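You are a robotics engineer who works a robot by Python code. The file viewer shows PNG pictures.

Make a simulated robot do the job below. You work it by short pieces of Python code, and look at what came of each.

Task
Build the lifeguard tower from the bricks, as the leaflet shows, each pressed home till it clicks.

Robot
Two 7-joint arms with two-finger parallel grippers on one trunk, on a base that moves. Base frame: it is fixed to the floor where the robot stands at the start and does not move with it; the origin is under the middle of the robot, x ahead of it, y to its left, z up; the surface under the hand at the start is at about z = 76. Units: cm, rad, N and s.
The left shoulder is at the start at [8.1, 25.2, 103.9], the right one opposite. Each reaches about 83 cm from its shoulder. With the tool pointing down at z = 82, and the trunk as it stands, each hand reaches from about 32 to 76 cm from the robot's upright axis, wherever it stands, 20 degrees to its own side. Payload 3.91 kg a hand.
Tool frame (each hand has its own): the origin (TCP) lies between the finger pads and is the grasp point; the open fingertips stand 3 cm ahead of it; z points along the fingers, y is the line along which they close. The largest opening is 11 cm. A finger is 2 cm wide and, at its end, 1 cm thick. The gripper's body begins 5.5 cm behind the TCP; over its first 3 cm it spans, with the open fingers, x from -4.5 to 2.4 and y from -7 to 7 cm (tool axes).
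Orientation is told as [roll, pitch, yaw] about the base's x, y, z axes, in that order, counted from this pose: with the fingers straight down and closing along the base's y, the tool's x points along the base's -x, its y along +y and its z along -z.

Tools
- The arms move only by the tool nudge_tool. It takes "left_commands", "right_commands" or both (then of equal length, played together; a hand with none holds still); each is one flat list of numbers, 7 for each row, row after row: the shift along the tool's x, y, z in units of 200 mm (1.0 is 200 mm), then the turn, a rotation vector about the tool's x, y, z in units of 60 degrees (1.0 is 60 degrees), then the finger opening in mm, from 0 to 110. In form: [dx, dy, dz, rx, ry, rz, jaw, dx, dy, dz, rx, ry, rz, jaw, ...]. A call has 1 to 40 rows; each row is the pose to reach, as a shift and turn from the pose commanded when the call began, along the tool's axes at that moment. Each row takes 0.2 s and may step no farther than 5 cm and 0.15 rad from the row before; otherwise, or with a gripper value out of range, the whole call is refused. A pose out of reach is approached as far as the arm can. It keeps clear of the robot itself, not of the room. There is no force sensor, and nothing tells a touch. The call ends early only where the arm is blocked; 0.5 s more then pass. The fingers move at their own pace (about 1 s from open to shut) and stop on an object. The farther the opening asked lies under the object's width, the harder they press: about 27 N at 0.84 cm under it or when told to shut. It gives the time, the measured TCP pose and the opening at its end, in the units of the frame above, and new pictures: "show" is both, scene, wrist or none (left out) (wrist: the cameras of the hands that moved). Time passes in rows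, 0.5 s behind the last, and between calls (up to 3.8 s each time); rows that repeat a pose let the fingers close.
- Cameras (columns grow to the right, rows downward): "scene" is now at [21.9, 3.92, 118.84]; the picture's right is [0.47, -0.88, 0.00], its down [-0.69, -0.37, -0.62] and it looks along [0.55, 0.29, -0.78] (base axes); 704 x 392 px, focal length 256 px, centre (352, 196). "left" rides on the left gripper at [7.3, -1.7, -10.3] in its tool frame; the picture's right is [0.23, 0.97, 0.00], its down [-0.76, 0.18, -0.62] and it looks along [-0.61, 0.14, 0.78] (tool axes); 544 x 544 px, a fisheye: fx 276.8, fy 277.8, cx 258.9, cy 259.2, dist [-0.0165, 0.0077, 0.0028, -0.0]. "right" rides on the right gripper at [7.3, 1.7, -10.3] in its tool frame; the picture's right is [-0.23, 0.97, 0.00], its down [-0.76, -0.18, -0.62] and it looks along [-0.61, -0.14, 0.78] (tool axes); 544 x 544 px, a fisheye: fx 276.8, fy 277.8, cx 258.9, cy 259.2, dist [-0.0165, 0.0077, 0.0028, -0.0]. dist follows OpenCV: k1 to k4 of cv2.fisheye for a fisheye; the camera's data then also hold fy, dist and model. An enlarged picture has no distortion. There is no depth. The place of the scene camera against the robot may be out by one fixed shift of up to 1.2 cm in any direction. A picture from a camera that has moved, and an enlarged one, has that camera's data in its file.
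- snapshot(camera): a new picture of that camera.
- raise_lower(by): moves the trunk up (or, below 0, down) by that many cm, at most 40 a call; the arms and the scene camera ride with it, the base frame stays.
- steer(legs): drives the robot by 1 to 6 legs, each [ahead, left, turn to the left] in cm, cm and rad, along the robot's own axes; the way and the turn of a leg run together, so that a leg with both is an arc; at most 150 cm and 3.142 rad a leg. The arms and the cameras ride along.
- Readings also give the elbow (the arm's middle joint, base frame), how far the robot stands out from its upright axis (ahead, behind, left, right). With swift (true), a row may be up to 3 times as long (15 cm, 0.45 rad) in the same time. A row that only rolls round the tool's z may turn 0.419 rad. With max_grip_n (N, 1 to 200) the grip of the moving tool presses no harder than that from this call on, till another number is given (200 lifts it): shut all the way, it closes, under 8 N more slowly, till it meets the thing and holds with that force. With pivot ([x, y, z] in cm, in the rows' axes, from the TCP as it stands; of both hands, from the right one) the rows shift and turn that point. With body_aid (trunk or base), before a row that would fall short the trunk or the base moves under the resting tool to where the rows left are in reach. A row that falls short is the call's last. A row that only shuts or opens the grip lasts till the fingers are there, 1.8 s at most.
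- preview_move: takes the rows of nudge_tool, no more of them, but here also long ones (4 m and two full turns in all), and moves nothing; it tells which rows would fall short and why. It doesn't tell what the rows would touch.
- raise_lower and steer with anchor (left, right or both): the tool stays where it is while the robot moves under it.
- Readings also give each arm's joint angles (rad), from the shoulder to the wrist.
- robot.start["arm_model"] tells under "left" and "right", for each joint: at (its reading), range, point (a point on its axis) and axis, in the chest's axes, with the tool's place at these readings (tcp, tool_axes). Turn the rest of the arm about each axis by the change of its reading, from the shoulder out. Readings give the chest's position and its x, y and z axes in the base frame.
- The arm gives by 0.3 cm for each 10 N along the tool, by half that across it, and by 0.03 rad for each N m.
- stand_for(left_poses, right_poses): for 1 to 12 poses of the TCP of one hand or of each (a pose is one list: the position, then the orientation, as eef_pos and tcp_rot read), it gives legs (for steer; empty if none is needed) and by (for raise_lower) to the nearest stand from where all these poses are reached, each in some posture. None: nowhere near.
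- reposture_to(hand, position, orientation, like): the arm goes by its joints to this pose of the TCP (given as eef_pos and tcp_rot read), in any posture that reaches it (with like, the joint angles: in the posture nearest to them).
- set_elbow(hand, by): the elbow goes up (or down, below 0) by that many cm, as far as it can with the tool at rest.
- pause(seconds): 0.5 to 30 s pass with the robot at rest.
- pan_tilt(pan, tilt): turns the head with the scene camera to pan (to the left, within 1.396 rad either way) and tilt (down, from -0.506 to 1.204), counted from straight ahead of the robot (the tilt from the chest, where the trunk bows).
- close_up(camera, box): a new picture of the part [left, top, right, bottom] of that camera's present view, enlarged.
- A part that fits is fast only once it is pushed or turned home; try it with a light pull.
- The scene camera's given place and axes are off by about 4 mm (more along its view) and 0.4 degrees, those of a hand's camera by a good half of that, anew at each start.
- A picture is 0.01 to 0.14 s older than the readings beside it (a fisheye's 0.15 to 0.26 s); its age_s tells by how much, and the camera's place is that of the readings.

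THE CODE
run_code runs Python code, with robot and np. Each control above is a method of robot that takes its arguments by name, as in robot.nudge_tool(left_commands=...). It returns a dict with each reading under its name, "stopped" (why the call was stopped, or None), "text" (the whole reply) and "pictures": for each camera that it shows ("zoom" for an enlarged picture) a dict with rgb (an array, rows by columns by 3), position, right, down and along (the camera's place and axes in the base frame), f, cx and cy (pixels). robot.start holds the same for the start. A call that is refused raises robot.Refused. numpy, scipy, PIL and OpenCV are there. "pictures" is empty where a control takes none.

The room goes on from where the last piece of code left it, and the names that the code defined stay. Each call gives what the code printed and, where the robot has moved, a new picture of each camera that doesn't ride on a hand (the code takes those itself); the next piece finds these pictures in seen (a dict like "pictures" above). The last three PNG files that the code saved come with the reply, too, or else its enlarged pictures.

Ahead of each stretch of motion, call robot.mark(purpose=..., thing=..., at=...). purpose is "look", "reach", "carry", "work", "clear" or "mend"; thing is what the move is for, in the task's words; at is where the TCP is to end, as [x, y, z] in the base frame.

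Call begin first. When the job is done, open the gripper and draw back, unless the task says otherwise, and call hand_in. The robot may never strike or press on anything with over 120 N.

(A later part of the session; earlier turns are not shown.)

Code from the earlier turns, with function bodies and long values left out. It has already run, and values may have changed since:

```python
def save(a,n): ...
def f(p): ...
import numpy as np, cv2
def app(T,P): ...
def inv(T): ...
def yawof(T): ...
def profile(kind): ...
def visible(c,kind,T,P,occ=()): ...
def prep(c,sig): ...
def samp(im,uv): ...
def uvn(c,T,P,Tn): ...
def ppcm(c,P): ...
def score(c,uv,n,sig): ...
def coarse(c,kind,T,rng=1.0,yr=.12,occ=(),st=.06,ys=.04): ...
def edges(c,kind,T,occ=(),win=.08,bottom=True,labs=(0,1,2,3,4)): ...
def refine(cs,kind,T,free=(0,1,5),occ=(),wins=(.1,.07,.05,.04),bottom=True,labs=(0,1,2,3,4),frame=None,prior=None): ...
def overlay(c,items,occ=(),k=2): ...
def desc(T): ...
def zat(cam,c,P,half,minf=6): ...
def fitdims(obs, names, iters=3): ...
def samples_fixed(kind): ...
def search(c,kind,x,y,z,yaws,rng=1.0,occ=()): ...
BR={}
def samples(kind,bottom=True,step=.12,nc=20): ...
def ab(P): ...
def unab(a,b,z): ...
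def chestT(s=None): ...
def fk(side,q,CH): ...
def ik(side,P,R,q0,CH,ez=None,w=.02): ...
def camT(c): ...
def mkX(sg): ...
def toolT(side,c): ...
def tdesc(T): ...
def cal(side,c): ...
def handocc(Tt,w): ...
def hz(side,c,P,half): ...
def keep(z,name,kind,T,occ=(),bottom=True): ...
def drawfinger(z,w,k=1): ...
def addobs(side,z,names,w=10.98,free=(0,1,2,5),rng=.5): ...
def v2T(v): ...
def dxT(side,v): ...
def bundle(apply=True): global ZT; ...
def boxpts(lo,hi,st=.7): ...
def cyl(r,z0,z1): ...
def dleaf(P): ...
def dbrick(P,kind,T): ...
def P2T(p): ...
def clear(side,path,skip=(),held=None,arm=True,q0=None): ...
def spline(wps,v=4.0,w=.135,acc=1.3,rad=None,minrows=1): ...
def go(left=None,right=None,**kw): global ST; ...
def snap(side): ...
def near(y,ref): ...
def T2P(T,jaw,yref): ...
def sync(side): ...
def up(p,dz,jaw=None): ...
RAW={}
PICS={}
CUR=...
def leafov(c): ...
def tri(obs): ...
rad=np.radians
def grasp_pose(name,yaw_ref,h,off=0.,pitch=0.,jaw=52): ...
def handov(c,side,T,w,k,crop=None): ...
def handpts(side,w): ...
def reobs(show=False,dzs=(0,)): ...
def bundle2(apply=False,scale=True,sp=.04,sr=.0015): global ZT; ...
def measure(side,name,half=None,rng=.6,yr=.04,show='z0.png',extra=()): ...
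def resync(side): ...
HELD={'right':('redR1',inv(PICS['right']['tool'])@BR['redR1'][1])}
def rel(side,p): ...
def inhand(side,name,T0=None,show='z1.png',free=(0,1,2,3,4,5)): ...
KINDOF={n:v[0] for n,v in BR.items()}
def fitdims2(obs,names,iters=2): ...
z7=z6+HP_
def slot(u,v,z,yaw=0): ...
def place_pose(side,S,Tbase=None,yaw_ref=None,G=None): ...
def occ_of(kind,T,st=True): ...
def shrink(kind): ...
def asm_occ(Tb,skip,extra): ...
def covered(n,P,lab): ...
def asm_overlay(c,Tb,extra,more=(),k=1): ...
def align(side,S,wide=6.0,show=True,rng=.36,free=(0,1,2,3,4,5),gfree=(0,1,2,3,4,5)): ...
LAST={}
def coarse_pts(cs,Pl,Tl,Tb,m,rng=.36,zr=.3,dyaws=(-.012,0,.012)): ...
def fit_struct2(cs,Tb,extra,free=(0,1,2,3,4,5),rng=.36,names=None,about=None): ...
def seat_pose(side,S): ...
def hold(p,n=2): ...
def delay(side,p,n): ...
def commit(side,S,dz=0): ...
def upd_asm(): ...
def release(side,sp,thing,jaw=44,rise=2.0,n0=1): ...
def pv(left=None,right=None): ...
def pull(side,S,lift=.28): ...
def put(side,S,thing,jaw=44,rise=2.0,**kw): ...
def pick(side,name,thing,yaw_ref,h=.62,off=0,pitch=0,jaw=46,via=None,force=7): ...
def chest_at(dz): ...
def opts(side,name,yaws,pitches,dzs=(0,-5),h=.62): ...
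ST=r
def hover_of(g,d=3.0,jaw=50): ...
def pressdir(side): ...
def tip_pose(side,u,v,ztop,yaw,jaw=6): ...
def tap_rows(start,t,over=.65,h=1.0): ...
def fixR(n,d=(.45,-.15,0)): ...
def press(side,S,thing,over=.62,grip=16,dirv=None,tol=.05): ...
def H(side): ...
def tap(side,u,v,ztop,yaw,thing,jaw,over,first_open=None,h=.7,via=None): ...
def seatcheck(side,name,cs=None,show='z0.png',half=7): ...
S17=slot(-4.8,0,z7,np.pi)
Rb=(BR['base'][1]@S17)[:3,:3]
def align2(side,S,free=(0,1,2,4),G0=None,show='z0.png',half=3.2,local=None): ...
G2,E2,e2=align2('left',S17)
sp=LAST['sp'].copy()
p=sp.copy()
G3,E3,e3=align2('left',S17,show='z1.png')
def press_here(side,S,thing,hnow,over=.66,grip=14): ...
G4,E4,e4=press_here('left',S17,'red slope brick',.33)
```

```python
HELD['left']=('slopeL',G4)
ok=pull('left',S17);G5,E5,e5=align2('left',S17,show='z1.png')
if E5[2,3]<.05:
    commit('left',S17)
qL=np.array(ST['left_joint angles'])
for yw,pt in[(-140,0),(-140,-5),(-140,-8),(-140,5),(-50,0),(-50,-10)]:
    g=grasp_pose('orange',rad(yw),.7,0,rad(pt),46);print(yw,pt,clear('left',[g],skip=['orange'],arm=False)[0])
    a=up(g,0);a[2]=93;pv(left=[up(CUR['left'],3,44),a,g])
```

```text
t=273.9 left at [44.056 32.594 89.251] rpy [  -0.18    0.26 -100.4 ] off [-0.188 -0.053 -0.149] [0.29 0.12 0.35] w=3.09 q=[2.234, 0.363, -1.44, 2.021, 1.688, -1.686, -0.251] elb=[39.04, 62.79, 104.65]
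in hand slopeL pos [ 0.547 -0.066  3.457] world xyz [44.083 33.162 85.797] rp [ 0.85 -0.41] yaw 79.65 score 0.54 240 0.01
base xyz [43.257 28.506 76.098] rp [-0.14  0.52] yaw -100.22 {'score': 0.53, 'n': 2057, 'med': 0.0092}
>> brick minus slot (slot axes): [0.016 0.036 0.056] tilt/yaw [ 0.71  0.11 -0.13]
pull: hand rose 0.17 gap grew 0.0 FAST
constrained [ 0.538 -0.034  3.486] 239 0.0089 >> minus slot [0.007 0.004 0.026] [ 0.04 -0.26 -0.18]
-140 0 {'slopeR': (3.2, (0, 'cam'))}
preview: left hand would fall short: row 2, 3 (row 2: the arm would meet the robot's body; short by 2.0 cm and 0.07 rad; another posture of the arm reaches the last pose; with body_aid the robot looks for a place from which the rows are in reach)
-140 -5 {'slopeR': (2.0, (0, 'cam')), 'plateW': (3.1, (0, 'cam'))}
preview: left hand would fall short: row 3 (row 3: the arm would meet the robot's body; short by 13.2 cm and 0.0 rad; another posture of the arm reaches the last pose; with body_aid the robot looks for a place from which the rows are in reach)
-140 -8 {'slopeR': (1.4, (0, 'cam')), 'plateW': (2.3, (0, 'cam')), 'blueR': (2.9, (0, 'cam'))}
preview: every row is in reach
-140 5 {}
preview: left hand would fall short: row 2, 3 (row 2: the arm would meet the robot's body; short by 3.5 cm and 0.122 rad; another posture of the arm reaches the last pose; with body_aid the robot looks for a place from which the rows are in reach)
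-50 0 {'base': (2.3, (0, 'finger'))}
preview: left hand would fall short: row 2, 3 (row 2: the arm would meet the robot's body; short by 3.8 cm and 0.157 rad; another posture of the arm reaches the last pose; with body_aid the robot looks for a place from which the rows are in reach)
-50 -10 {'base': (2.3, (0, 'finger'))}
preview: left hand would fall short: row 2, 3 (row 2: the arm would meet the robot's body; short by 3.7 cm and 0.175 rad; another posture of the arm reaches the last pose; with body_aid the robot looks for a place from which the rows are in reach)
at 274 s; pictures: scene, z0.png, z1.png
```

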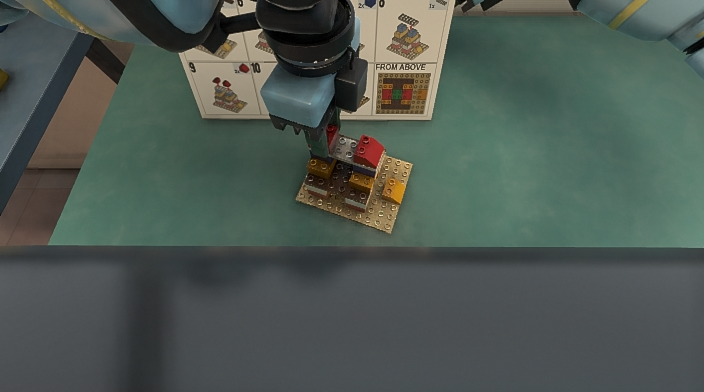

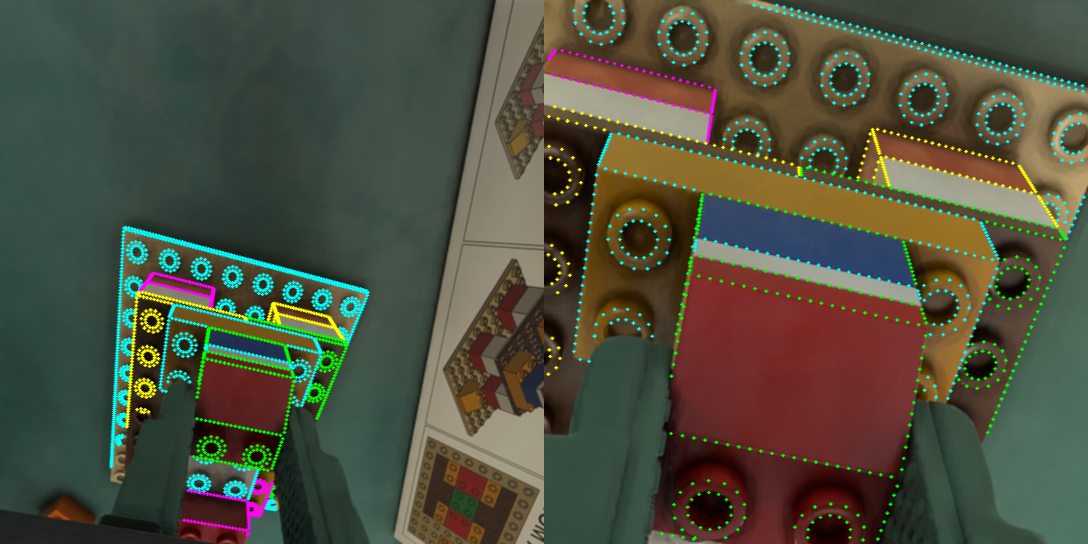

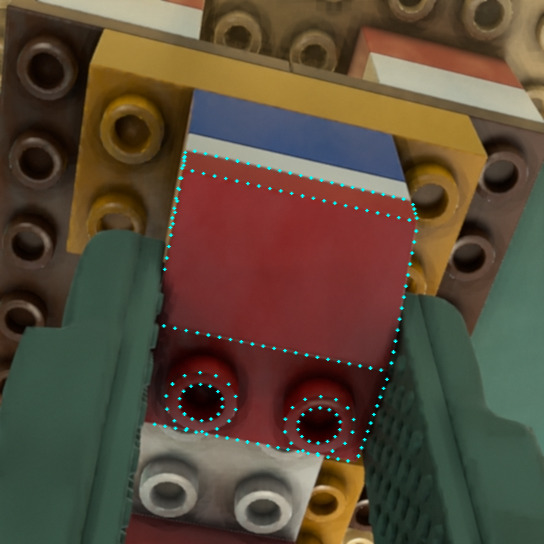

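```python
sp=LAST['sp'].copy()
for pt,off in[(-7,0),(-8,0),(-8,-.2),(-9,-.2)]:
    g=grasp_pose('orange',rad(-140),.7,off,rad(pt),46);hO=hover_of(g,3.0,48)
    a=up(sp,3.2,46);b=up(g,0,48);b[2]=92.2;b[:2]=g[:2]+.22*(sp[:2]-g[:2]);b[5]=rad(-134)
    c_=up(g,7.5,48)
    pO=spline([up(sp,-.03,44),a,b,c_,hO],rad=[1.5,3,2.5])
    print(pt,off,len(pO),clear('left',np.vstack([pO[1:],g]),skip=['orange'],arm=False)[0]);pv(left=np.vstack([pO,g]))
print(pO.round(2))
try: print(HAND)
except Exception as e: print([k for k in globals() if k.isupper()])
```

```text
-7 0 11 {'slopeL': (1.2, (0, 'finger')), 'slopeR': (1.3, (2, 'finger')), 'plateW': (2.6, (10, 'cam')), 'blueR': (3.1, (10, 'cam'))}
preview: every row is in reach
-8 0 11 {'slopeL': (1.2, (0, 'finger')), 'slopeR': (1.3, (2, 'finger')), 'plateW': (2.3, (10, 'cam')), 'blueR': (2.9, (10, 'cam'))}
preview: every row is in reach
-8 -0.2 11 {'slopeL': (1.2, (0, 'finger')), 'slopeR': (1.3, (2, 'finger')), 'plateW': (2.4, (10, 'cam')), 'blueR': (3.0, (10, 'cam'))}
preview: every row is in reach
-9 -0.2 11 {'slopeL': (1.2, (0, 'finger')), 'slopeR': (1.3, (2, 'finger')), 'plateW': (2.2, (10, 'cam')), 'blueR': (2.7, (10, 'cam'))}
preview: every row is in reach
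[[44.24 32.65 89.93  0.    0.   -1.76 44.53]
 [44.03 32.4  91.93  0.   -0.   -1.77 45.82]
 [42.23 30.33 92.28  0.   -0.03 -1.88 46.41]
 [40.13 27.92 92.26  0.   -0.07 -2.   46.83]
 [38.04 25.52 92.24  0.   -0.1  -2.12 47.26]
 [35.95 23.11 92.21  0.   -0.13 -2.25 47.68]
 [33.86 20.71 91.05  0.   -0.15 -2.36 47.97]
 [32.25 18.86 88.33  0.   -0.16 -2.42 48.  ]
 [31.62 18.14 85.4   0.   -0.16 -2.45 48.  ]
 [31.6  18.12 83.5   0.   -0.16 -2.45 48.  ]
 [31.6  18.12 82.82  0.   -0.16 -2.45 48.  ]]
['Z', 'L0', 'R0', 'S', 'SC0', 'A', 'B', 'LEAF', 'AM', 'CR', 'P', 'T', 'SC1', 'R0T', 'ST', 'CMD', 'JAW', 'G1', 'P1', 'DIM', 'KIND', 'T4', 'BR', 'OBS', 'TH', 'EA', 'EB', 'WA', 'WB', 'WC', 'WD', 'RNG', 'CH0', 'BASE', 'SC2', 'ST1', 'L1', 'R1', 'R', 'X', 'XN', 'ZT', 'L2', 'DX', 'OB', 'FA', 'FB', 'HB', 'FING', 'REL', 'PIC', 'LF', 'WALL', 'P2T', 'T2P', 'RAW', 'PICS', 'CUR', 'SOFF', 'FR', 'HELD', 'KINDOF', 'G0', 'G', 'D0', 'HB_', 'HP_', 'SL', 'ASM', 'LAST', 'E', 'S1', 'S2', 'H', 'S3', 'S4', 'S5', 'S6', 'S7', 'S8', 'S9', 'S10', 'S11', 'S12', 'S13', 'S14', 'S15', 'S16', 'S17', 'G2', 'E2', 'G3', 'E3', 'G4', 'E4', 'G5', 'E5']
at 274 s; pictures: scene
```

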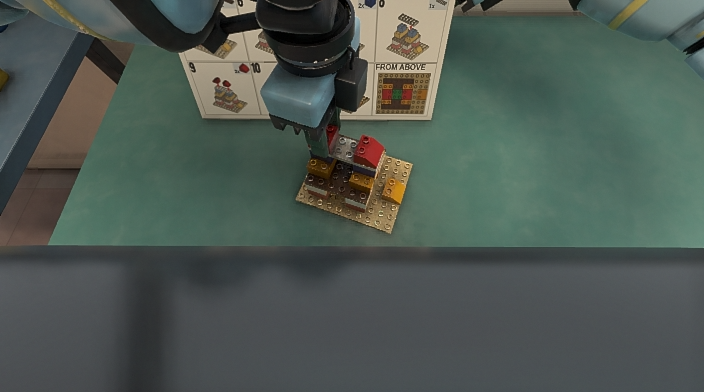

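```python
g=grasp_pose('orange',rad(-140),.7,0,rad(-7.5),46);hO=hover_of(g,3.0,48)
a=up(sp,3.9,46);b=up(g,0,48);b[2]=92.7;b[:2]=g[:2]+.22*(sp[:2]-g[:2]);b[5]=rad(-134);c_=up(g,7.5,48)
pO=spline([up(sp,-.03,44),a,b,c_,hO],rad=[1.3,3,2.5])
print(clear('left',pO[1:],skip=['orange'],arm=False)[0])
if pv(left=np.vstack([pO,g])):
    robot.mark(purpose='clear',thing='red slope brick',at=[float(x) for x in pO[1,:3]])
    go(left=np.vstack([up(sp,-.03),up(sp,-.03,44),pO[:2]]))
    robot.mark(purpose='reach',thing='orange brick',at=[float(x) for x in g[:3]])
    go(left=hold(pO[2:]))
    measure('left','orange',rng=.8,yr=.08)
    save(RAW['left']['rgb'],'z1.png')
```

```text
{'slopeL': (1.3, (0, 'finger')), 'slopeR': (1.9, (2, 'finger')), 'plateW': (3.1, (0, 'finger'))}
preview: every row is in reach
t=275.5 left at [44.074 32.569 92.049] rpy [   0.06    0.18 -100.87] off [-0.149 -0.053 -0.061] [ 0.18 -0.1  -0.05] w=4.6 q=[2.272, 0.356, -1.395, 2.004, 1.744, -1.724, -0.258] elb=[39.01, 62.4, 105.76]
t=277.8 left at [31.534 18.138 82.845] rpy [  -0.05   -7.45 -140.33] off [-0.162 -0.059  0.041] [ 0.07 -0.01 -0.04] w=4.79 q=[2.105, -0.058, -1.546, 2.072, 1.585, -1.515, -0.492] elb=[42.39, 49.33, 99.8]
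orange xyz [31.422 17.725 76.06 ] rp [0. 0.] yaw 40.20 score 0.68 359 0.0041 moved [ 0.03 -0.22  0.06]
at 278 s; pictures: scene, z0.png, z1.png
```

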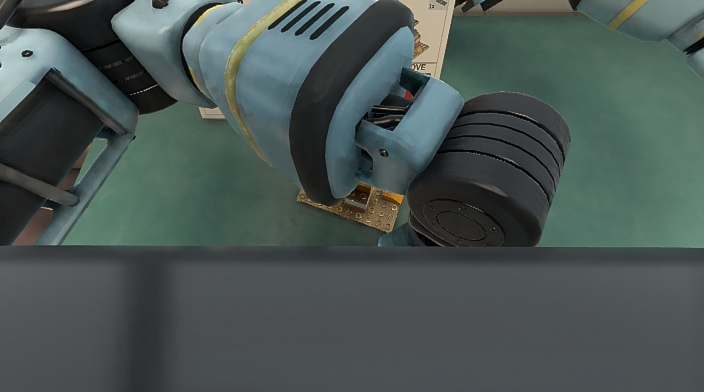

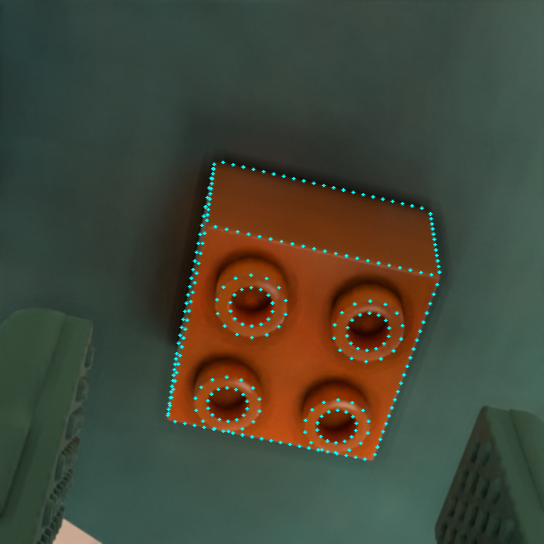

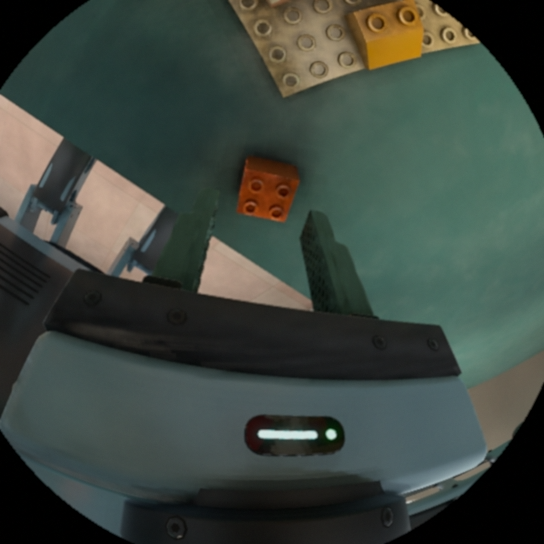

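```python
g=rel('left',grasp_pose('orange',rad(-140),.6,0,rad(-7.5),46))
if pv(left=[g]):
    ok=pick('left','orange','orange brick',rad(-140),h=.6,off=0,pitch=rad(-7.5),jaw=46)
```

```text
preview: every row is in reach
clearance {'slopeR': (1.4, (4, 'cam')), 'plateW': (2.3, (4, 'cam')), 'blueR': (2.9, (4, 'cam'))}
t=280.6 left at [31.827 17.929 79.626] rpy [  -0.01   -7.37 -139.57] off [-0.056 -0.109 -0.099] [ 0.09 -0.09  0.19] w=3.1 q=[2.056, -0.054, -1.614, 2.056, 1.513, -1.48, -0.494] elb=[42.14, 49.33, 98.43]
in hand orange pos [-0.019 -0.021  3.698] world xyz [31.438 17.625 75.961] rp [-0.11  0.15] yaw 40.66 score 0.6 287 0.005
HELD
at 281 s; pictures: scene, z1.png
```

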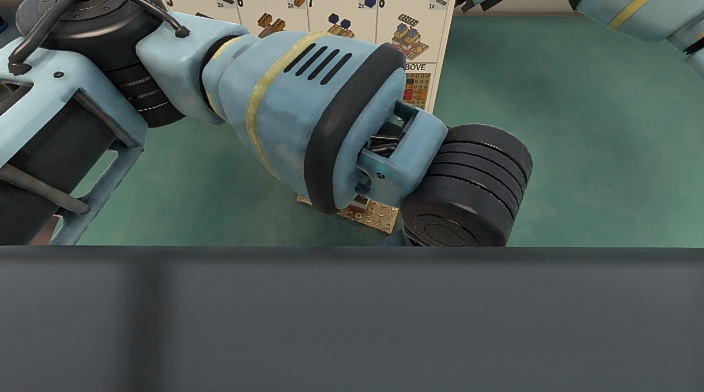

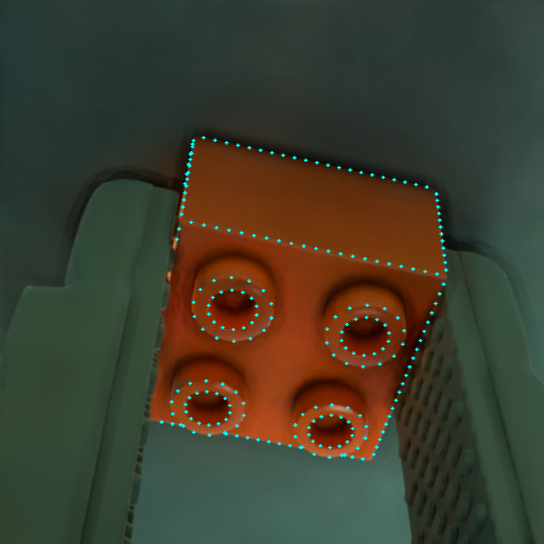

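```python
S18=slot(-1.6,0,z7,0)
pp=place_pose('left',S18,yaw_ref=rad(-100));hL=up(pp,2.6);print(hL.round(2),np.degrees(hL[3:6]))
c0=CUR['left'].copy();a=up(c0,6.5);b=c0.copy();b[:2]+=.25*(hL[:2]-c0[:2]);b[2]=hL[2]+1.2;b[5]=c0[5]+.2*(hL[5]-c0[5])
pC=spline([c0,a,b,up(hL,1.2),hL],rad=[2.5,3,1.2])
print(len(pC),clear('left',pC,held=H('left'),arm=False)[0])
if pv(left=pC):
    robot.mark(purpose='carry',thing='orange brick',at=[float(x) for x in hL[:3]])
    go(left=hold(pC),max_grip_n=12)
    kq=int(np.round((yawof(inv(BR['base'][1])@PICS['left']['tool']@HELD['left'][1]))/(np.pi/2)));S18=slot(-1.6,0,z7,kq*np.pi/2);print('quarter',kq)
    T,E=align('left',S18);G2,E2,e2=align2('left',S18,show='z1.png')
```

```text
[43.65 30.57 91.86  0.   -0.13 -1.75  0.  ] [   0.      -7.5   -100.459]
11 {'slopeR': (0.3, (10, 'brick')), 'slopeL': (0.3, (10, 'brick')), 'plateW': (2.2, (10, 'brick')), 'blueL': (2.8, (10, 'brick')), 'blueR': (2.8, (10, 'brick'))}
preview: every row is in reach
t=283.4 left at [43.608 30.498 91.747] rpy [  -0.03   -7.52 -100.49] off [-0.045 -0.072 -0.117] [-0.02  0.03 -0.04] w=3.09 q=[2.215, 0.363, -1.353, 2.018, 1.742, -1.637, -0.244] elb=[39.38, 62.99, 104.39]
quarter 2
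in hand orange pos [-0.031 -0.025  3.72 ] world xyz [43.488 29.995 88.063] rp [0.04 0.18] yaw 79.77 score 0.61 292 0.0067
base xyz [43.502 28.401 75.882] rp [0.12 0.11] yaw -100.46 {'score': 0.58, 'n': 3105, 'med': 0.0103}
>> brick minus slot (slot axes): [-0.013  0.277  2.579] tilt/yaw [0.16 0.29 0.24]
constrained [-0.04  -0.024  3.739] 289 0.0069 >> minus slot [-0.025  0.277  2.561] [ 0.15  0.32 -0.03]
at 283 s; pictures: scene, z0.png, z1.png
```

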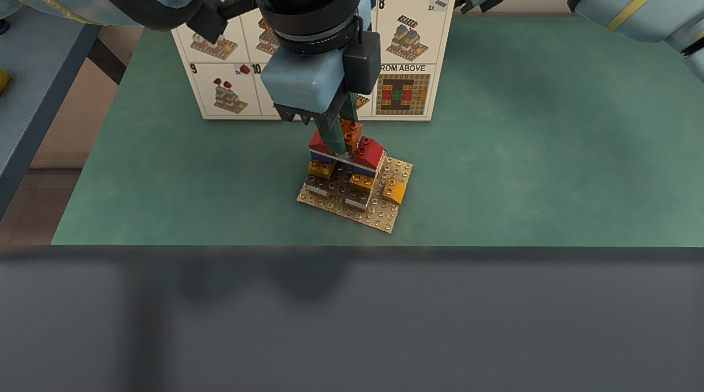

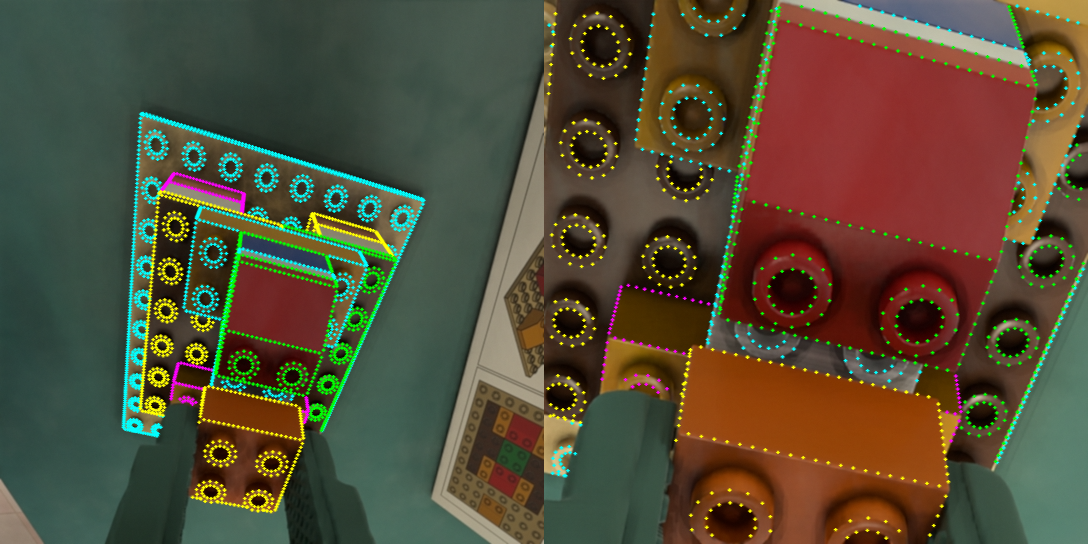

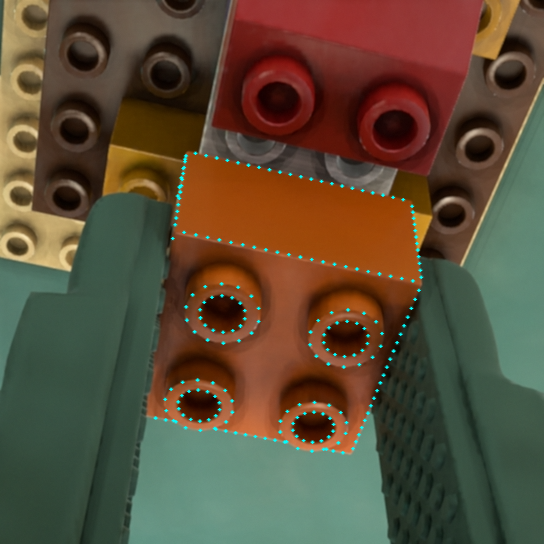

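```python
HELD['left']=('orange',G2);LAST['e']=np.array([e2[0],e2[1],0.1])
sp=seat_pose('left',S18)
robot.mark(purpose='carry',thing='orange brick',at=[float(x) for x in sp[:3]])
go(left=[up(sp,2.4),up(sp,2.03),up(sp,2.03),up(sp,2.03)])
T,E=align('left',S18);G2,E2,e2=align2('left',S18,show='z1.png')
```

```text
t=284.3 left at [43.841 30.485 91.321] rpy [  -0.08   -7.42 -100.49] off [-0.096 -0.063 -0.012] [0.09 0.07 0.06] w=3.09 q=[2.204, 0.361, -1.361, 2.011, 1.728, -1.63, -0.253] elb=[39.1, 62.82, 104.18]
in hand orange pos [-0.046 -0.003  3.753] world xyz [43.736 29.965 87.606] rp [-0.37  0.08] yaw 79.82 score 0.6 285 0.0064
base xyz [43.41  28.477 76.042] rp [0.11 0.22] yaw -100.40 {'score': 0.6, 'n': 3050, 'med': 0.0106}
>> brick minus slot (slot axes): [-0.033 -0.075  1.958] tilt/yaw [-0.26  0.3   0.22]
constrained [-0.043 -0.018  3.747] 288 0.0058 >> minus slot [-0.03  -0.059  1.963] [ 0.2   0.28 -0.1 ]
at 284 s; pictures: scene, z0.png, z1.png
```

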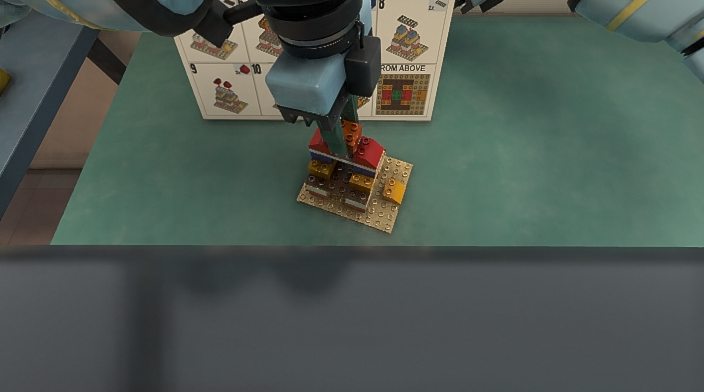

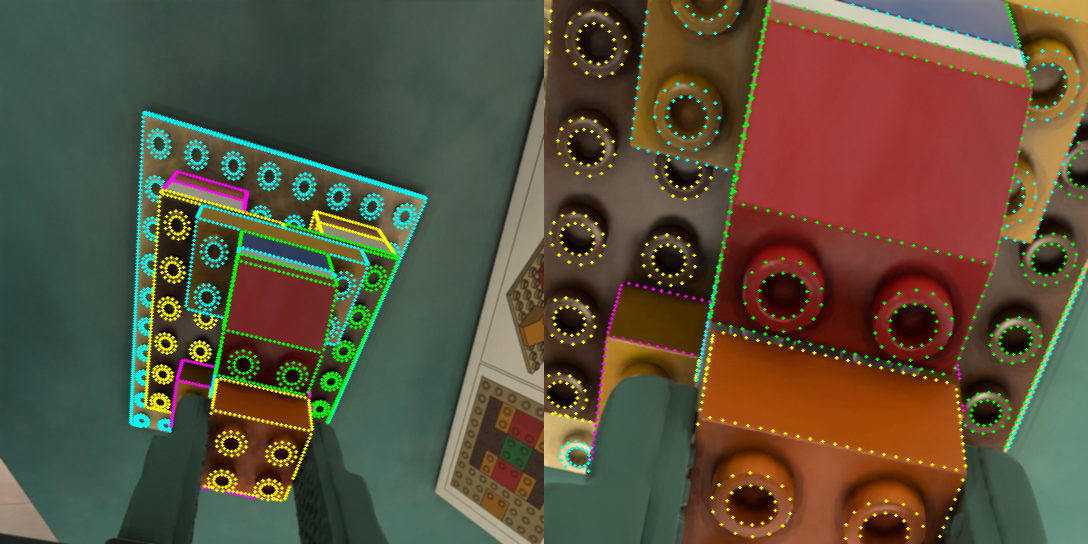

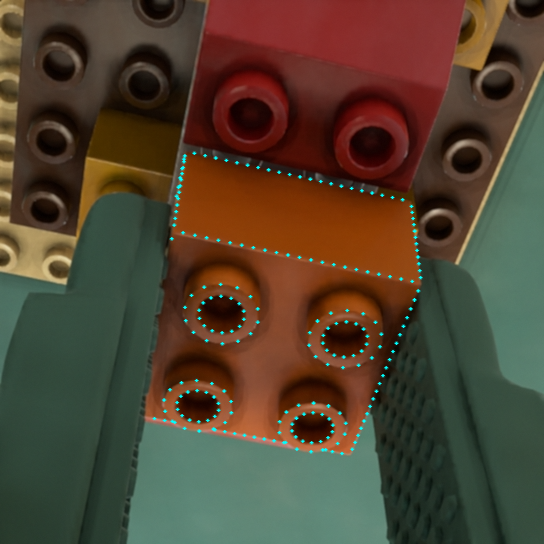

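```python
HELD['left']=('orange',G2);LAST['e']=np.array([e2[0],e2[1],0.0])
sp=seat_pose('left',S18);sp[:3]+=(BR['base'][1]@S18)[:3,:3]@np.array([0,-.015,0])
go(left=[up(sp,1.95),up(sp,1.82),up(sp,1.6),up(sp,1.6),up(sp,1.6)])
T,E=align('left',S18);G2,E2,e2=align2('left',S18,show='z1.png')
```

```text
t=285.4 left at [43.786 30.605 91.132] rpy [  -0.04   -7.42 -100.44] off [-0.118  0.012  0.161] [0.08 0.02 0.11] w=3.09 q=[2.201, 0.365, -1.363, 2.012, 1.724, -1.63, -0.253] elb=[39.27, 62.95, 103.89]
in hand orange pos [-0.039 -0.005  3.747] world xyz [43.684 30.092 87.421] rp [-0.39  0.  ] yaw 79.89 score 0.6 289 0.0059
base xyz [43.382 28.495 75.948] rp [0.11 0.2 ] yaw -100.37 {'score': 0.6, 'n': 2934, 'med': 0.0106}
>> brick minus slot (slot axes): [ 0.065 -0.032  1.867] tilt/yaw [-0.28  0.2   0.26]
constrained [-0.027 -0.017  3.726] 290 0.0065 >> minus slot [ 0.08  -0.019  1.887] [ 0.15  0.08 -0.08]
at 285 s; pictures: scene, z0.png, z1.png
```

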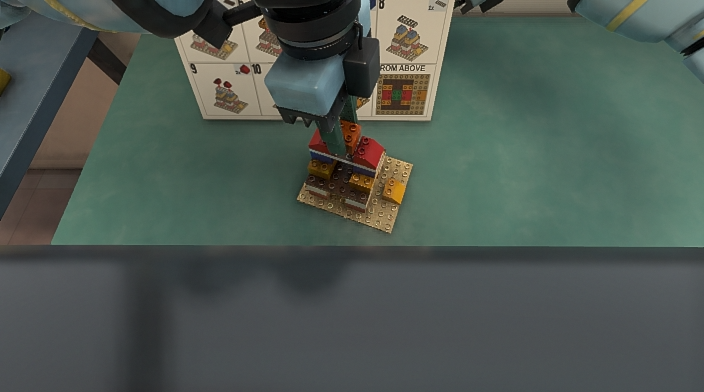

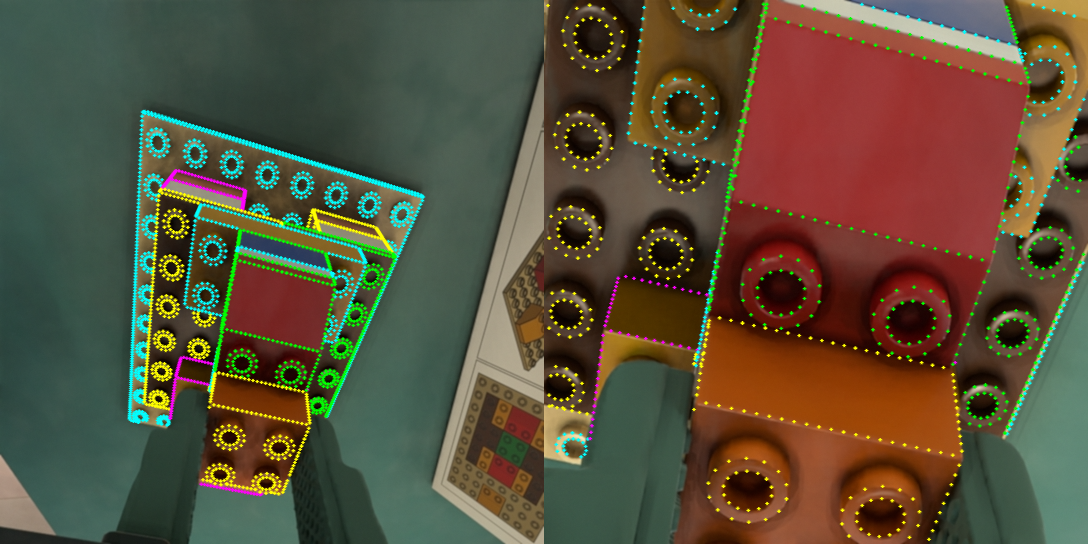

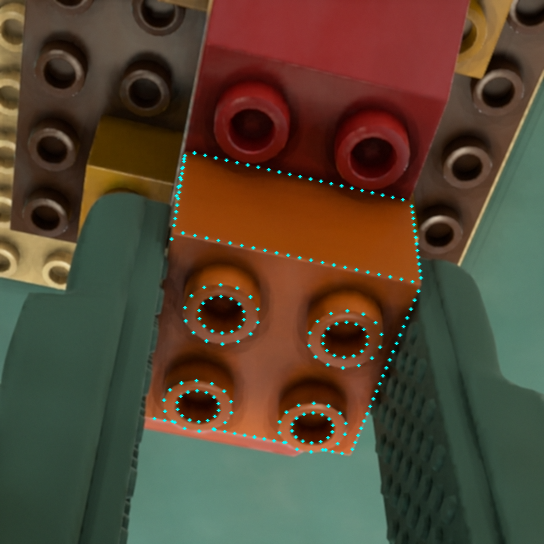

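```python
Rs=(BR['base'][1]@S18)[:3,:3]
p=sp.copy();p[:3]+=Rs@np.array([-.085,.01,0])
m=(sp+p)/2
go(left=[up(m,1.76),up(p,1.76),up(p,1.7),up(p,1.55),up(p,1.55)])
T,E=align('left',S18);G2,E2,e2=align2('left',S18,show='z1.png')
```

```text
t=286.5 left at [43.822 30.451 90.925] rpy [   0.01   -7.5  -100.51] off [-0.058 -0.06   0.004] [ 0.   -0.01  0.05] w=3.09 q=[2.197, 0.361, -1.367, 2.014, 1.719, -1.627, -0.253] elb=[39.18, 62.69, 103.84]
in hand orange pos [-0.061  0.007  3.756] world xyz [43.728 29.908 87.209] rp [-0.52  0.38] yaw 79.84 score 0.58 274 0.0066
base xyz [43.419 28.434 75.889] rp [0.18 0.18] yaw -100.43 {'score': 0.59, 'n': 3034, 'med': 0.0105}
>> brick minus slot (slot axes): [-0.058 -0.074  1.714] tilt/yaw [-0.34  0.56  0.27]
constrained [-0.058 -0.014  3.758] 268 0.0076 >> minus slot [-0.055 -0.053  1.712] [ 0.17  0.49 -0.08]
at 287 s; pictures: scene, z0.png, z1.png
```

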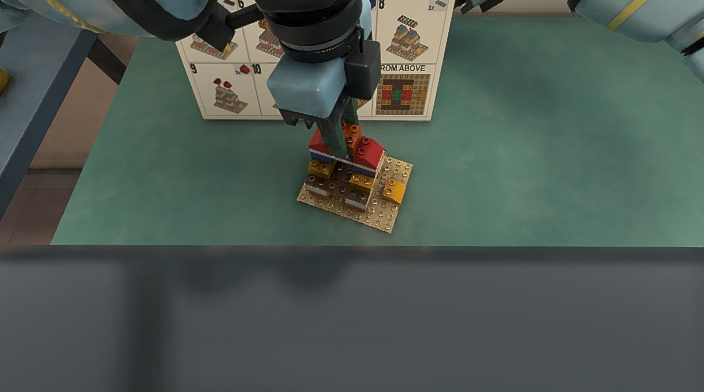

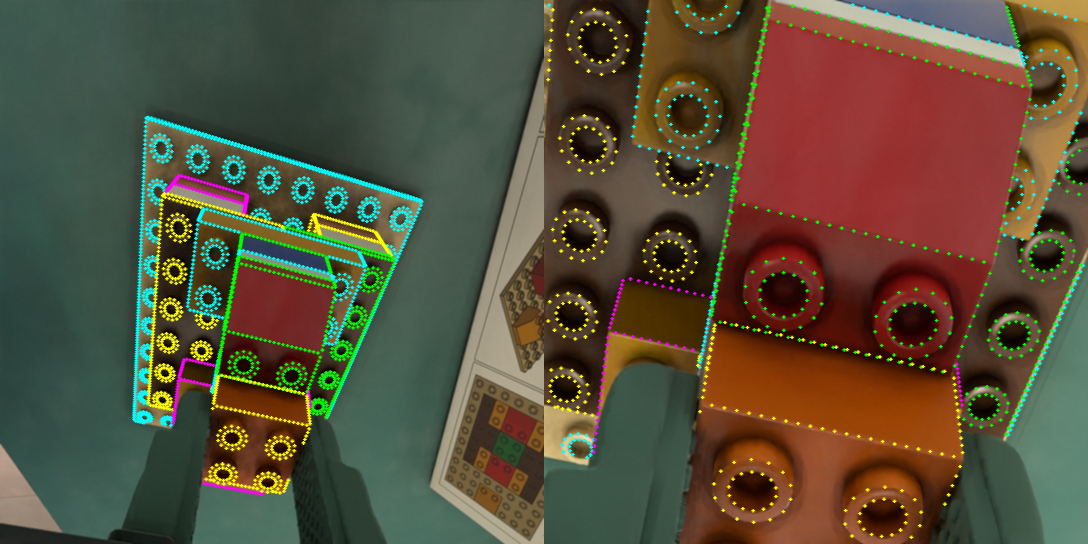

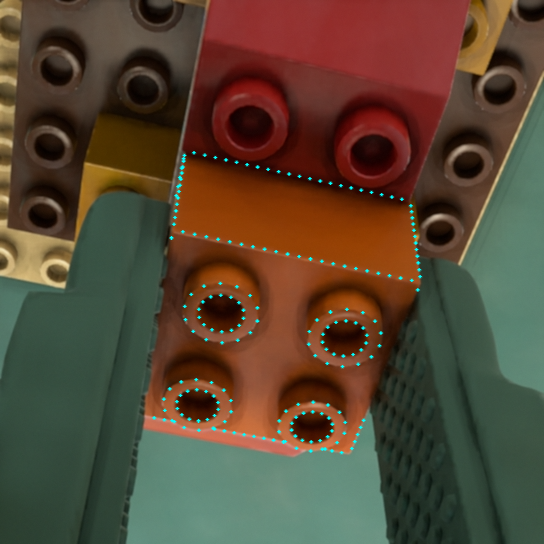

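```python
p2=p.copy();p2[:3]+=Rs@np.array([.025,.03,0])
go(left=[up(p2,1.25),up(p2,.8),up(p2,.45),up(p2,.3),up(p2,.3),up(p2,.3)])
T,E=align('left',S18);G2,E2,e2=align2('left',S18,show='z1.png')
```

```text
t=287.8 left at [43.819 30.451 89.645] rpy [  -0.04   -7.45 -100.48] off [-0.035 -0.09  -0.025] [0.06 0.03 0.08] w=3.09 q=[2.175, 0.365, -1.382, 2.021, 1.691, -1.614, -0.253] elb=[39.32, 62.9, 102.94]
in hand orange pos [ 0.027 -0.054  3.639] world xyz [43.683 30.024 86.034] rp [ 0.41 -0.09] yaw 79.71 score 0.52 281 0.0074
base xyz [43.391 28.476 75.958] rp [0.1  0.26] yaw -100.41 {'score': 0.59, 'n': 2722, 'med': 0.0103}
>> brick minus slot (slot axes): [ 0.021 -0.026  0.469] tilt/yaw [0.51 0.17 0.13]
constrained [-0.017 -0.03   3.692] 269 0.0057 >> minus slot [-0.03  -0.049  0.422] [ 0.14  0.51 -0.07]
at 288 s; pictures: scene, z0.png, z1.png
```

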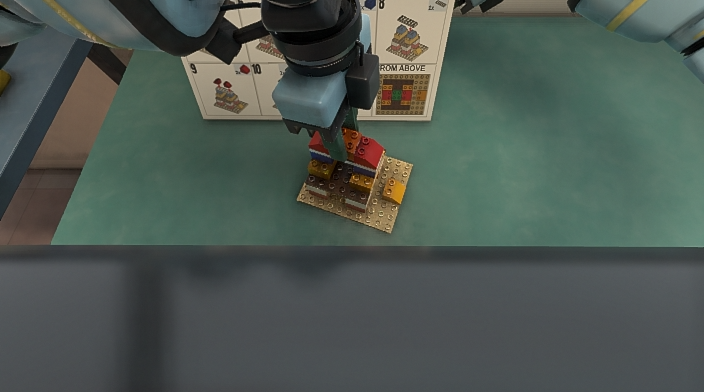

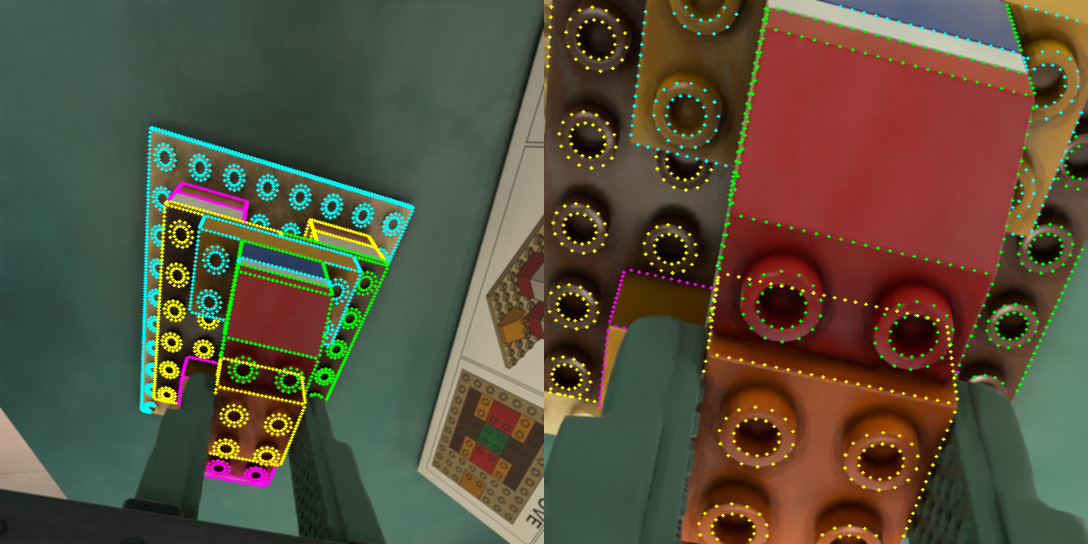

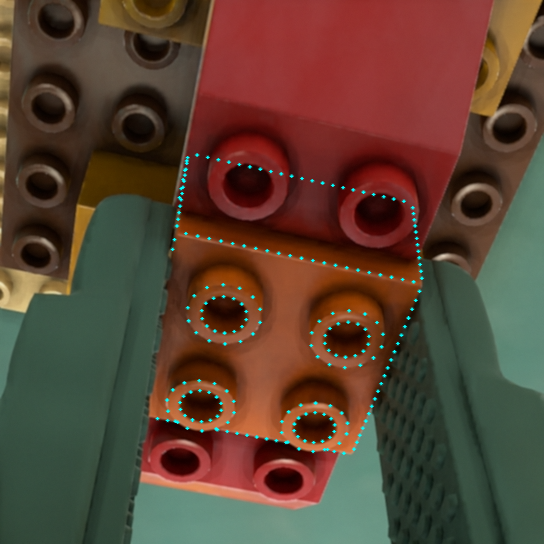

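```python
def align3(side,S,show='z1.png',half=3.4,free=(0,1,2),G=None):
    """held brick with the tower's pieces as occluders"""
    Tt=PICS[side]['tool'];name,G_=HELD[side];G=G_ if G is None else G;kind=KINDOF[name];T=LAST['T']
    oc=asm_occ(T,None,handocc(Tt,ST[side+'_width']+.12));z=hz(side,RAW[side],app(Tt@G,[0,0,profile(kind)[2]*.8]),half)
    T1,info=refine(z,kind,Tt@G,free=free,occ=oc,wins=(.08,.05,.04),frame=Tt[:3,:3],bottom=False);E=inv(T@S)@T1
    print('occluded fit',(inv(Tt)@T1)[:3,3].round(3),info['n'],info['med'],'>> minus slot',E[:3,3].round(3))
    T2,i2=refine(z,kind,T@S,free=(2,),occ=oc,wins=(.1,.06,.04),bottom=False);print('z only',(inv(T@S)@T2)[2,3].round(3),i2['n'],i2['med'])
    if show: save(overlay(z,[(kind,T1)],oc,k=1),show)
    return inv(Tt)@T1,E
G2,E2=align3('left',S18,G=G2)
p3=p2.copy();p3[:3]+=Rs@np.array([0.0,.055,0]);sp=up(p3,-.03);LAST['sp']=sp
robot.mark(purpose='work',thing='orange brick',at=[float(x) for x in sp[:3]]);dv=pressdir('left');rows=[up(p3,.3),up(p3,.26),up(p3,.15)]
for d in [0,.22,.44,.66,.66,.66]: q=sp.copy();q[:3]+=dv*d;rows.append(q)
go(left=rows,max_grip_n=14);LAST['zp']=PICS['left']['tool'][2,3]
T,E=align('left',S18);LAST['Ep']=E.copy();G3,E3=align3('left',S18,G=G2)
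```

```text
occluded fit [-0.025 -0.028  3.704] 233 0.0052 >> minus slot [-0.04  -0.052  0.411]
z only 0.008 140 0.0114
t=289.7 left at [43.835 30.462 89.183] rpy [   0.05   -7.61 -100.39] off [ 0.043 -0.047  0.497] [-0.12 -0.03  0.18] w=3.06 q=[2.164, 0.368, -1.386, 2.028, 1.679, -1.609, -0.253] elb=[39.12, 63.39, 102.79]
in hand orange pos [-0.019 -0.037  3.7  ] world xyz [43.711 29.968 85.518] rp [0.23 0.16] yaw 79.75 score 0.53 268 0.0076
base xyz [43.468 28.436 75.921] rp [0.08 0.19] yaw -100.21 {'score': 0.59, 'n': 2734, 'med': 0.0106}
>> brick minus slot (slot axes): [-0.018  0.019 -0.008] tilt/yaw [ 0.32  0.35 -0.04]
occluded fit [-0.057 -0.02   3.747] 191 0.0066 >> minus slot [-0.063  0.002 -0.05 ]
z only -0.005 207 0.0082
at 290 s; pictures: scene, z0.png, z1.png
```

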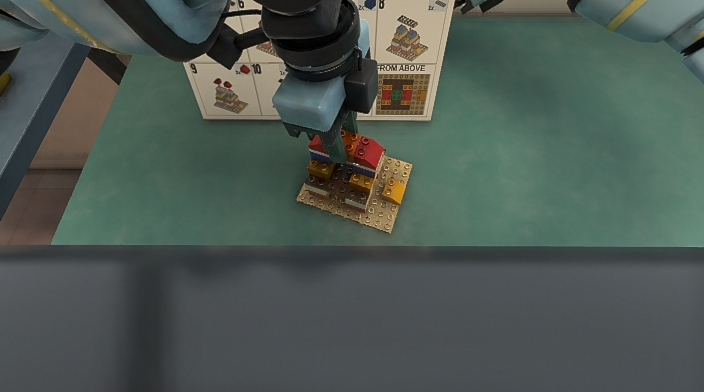

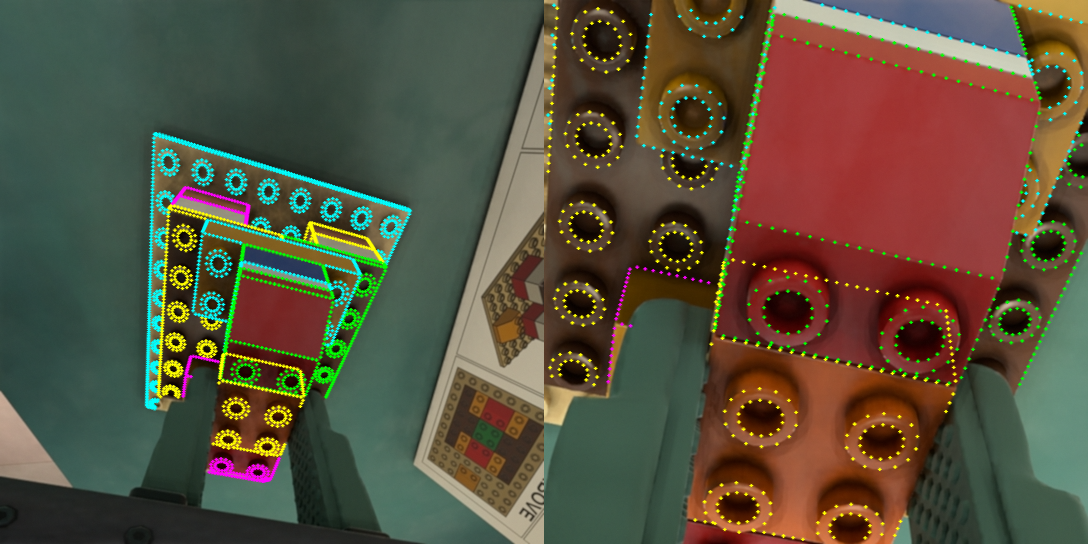

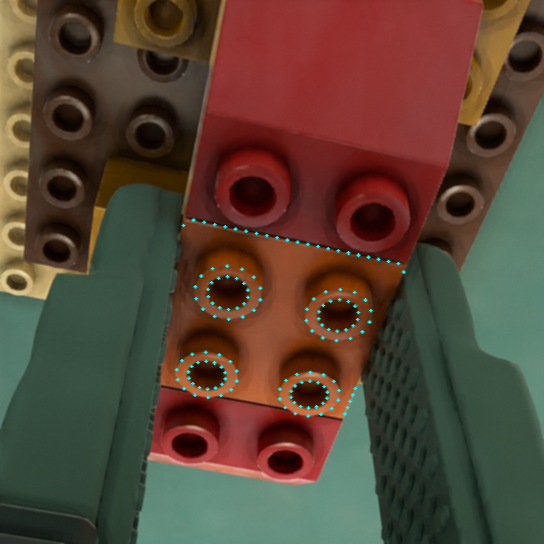

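```python
HELD['left']=('orange',G2)
ok=pull('left',S18);G3,E3=align3('left',S18,G=G2,show=None)
if ok: commit('left',S18)
spO=LAST['sp'].copy()
snap('right')
Tg=measure('right','green',rng=1.0,yr=.1,show='z0.png')
print(ab(Tg[:3,3]),np.degrees(yawof(Tg)))
z=hz('right',RAW['right'],Tg[:3,3]+[-1,0,0],9);save(z['rgb'],'z1.png')
```

```text
t=290.8 left at [43.62  30.543 89.593] rpy [  -0.1    -7.44 -100.47] off [-0.18  -0.007 -0.048] [0.08 0.09 0.07] w=3.06 q=[2.171, 0.367, -1.382, 2.026, 1.688, -1.616, -0.25] elb=[38.73, 63.03, 103.07]
in hand orange pos [-0.02  -0.037  3.713] world xyz [43.487 30.059 85.914] rp [ 0.34 -0.07] yaw 79.68 score 0.55 267 0.0077
base xyz [43.228 28.548 76.316] rp [-0.02  0.3 ] yaw -100.33 {'score': 0.58, 'n': 2620, 'med': 0.0104}
>> brick minus slot (slot axes): [-0.016  0.019 -0.01 ] tilt/yaw [0.32 0.23 0.  ]
pull: hand rose 0.41 gap grew -0.001 FAST
occluded fit [-0.056 -0.016  3.743] 193 0.0065 >> minus slot [-0.056 -0.001 -0.035]
z only 0.007 207 0.0076
green xyz [82.235 23.614 75.998] rp [0. 0.] yaw -28.92 score 0.68 301 0.0063 moved [ 0.56  0.08 -0.  ]
[85.07   9.124 75.998] -28.92179641530392
at 291 s; pictures: scene, z0.png, z1.png
```

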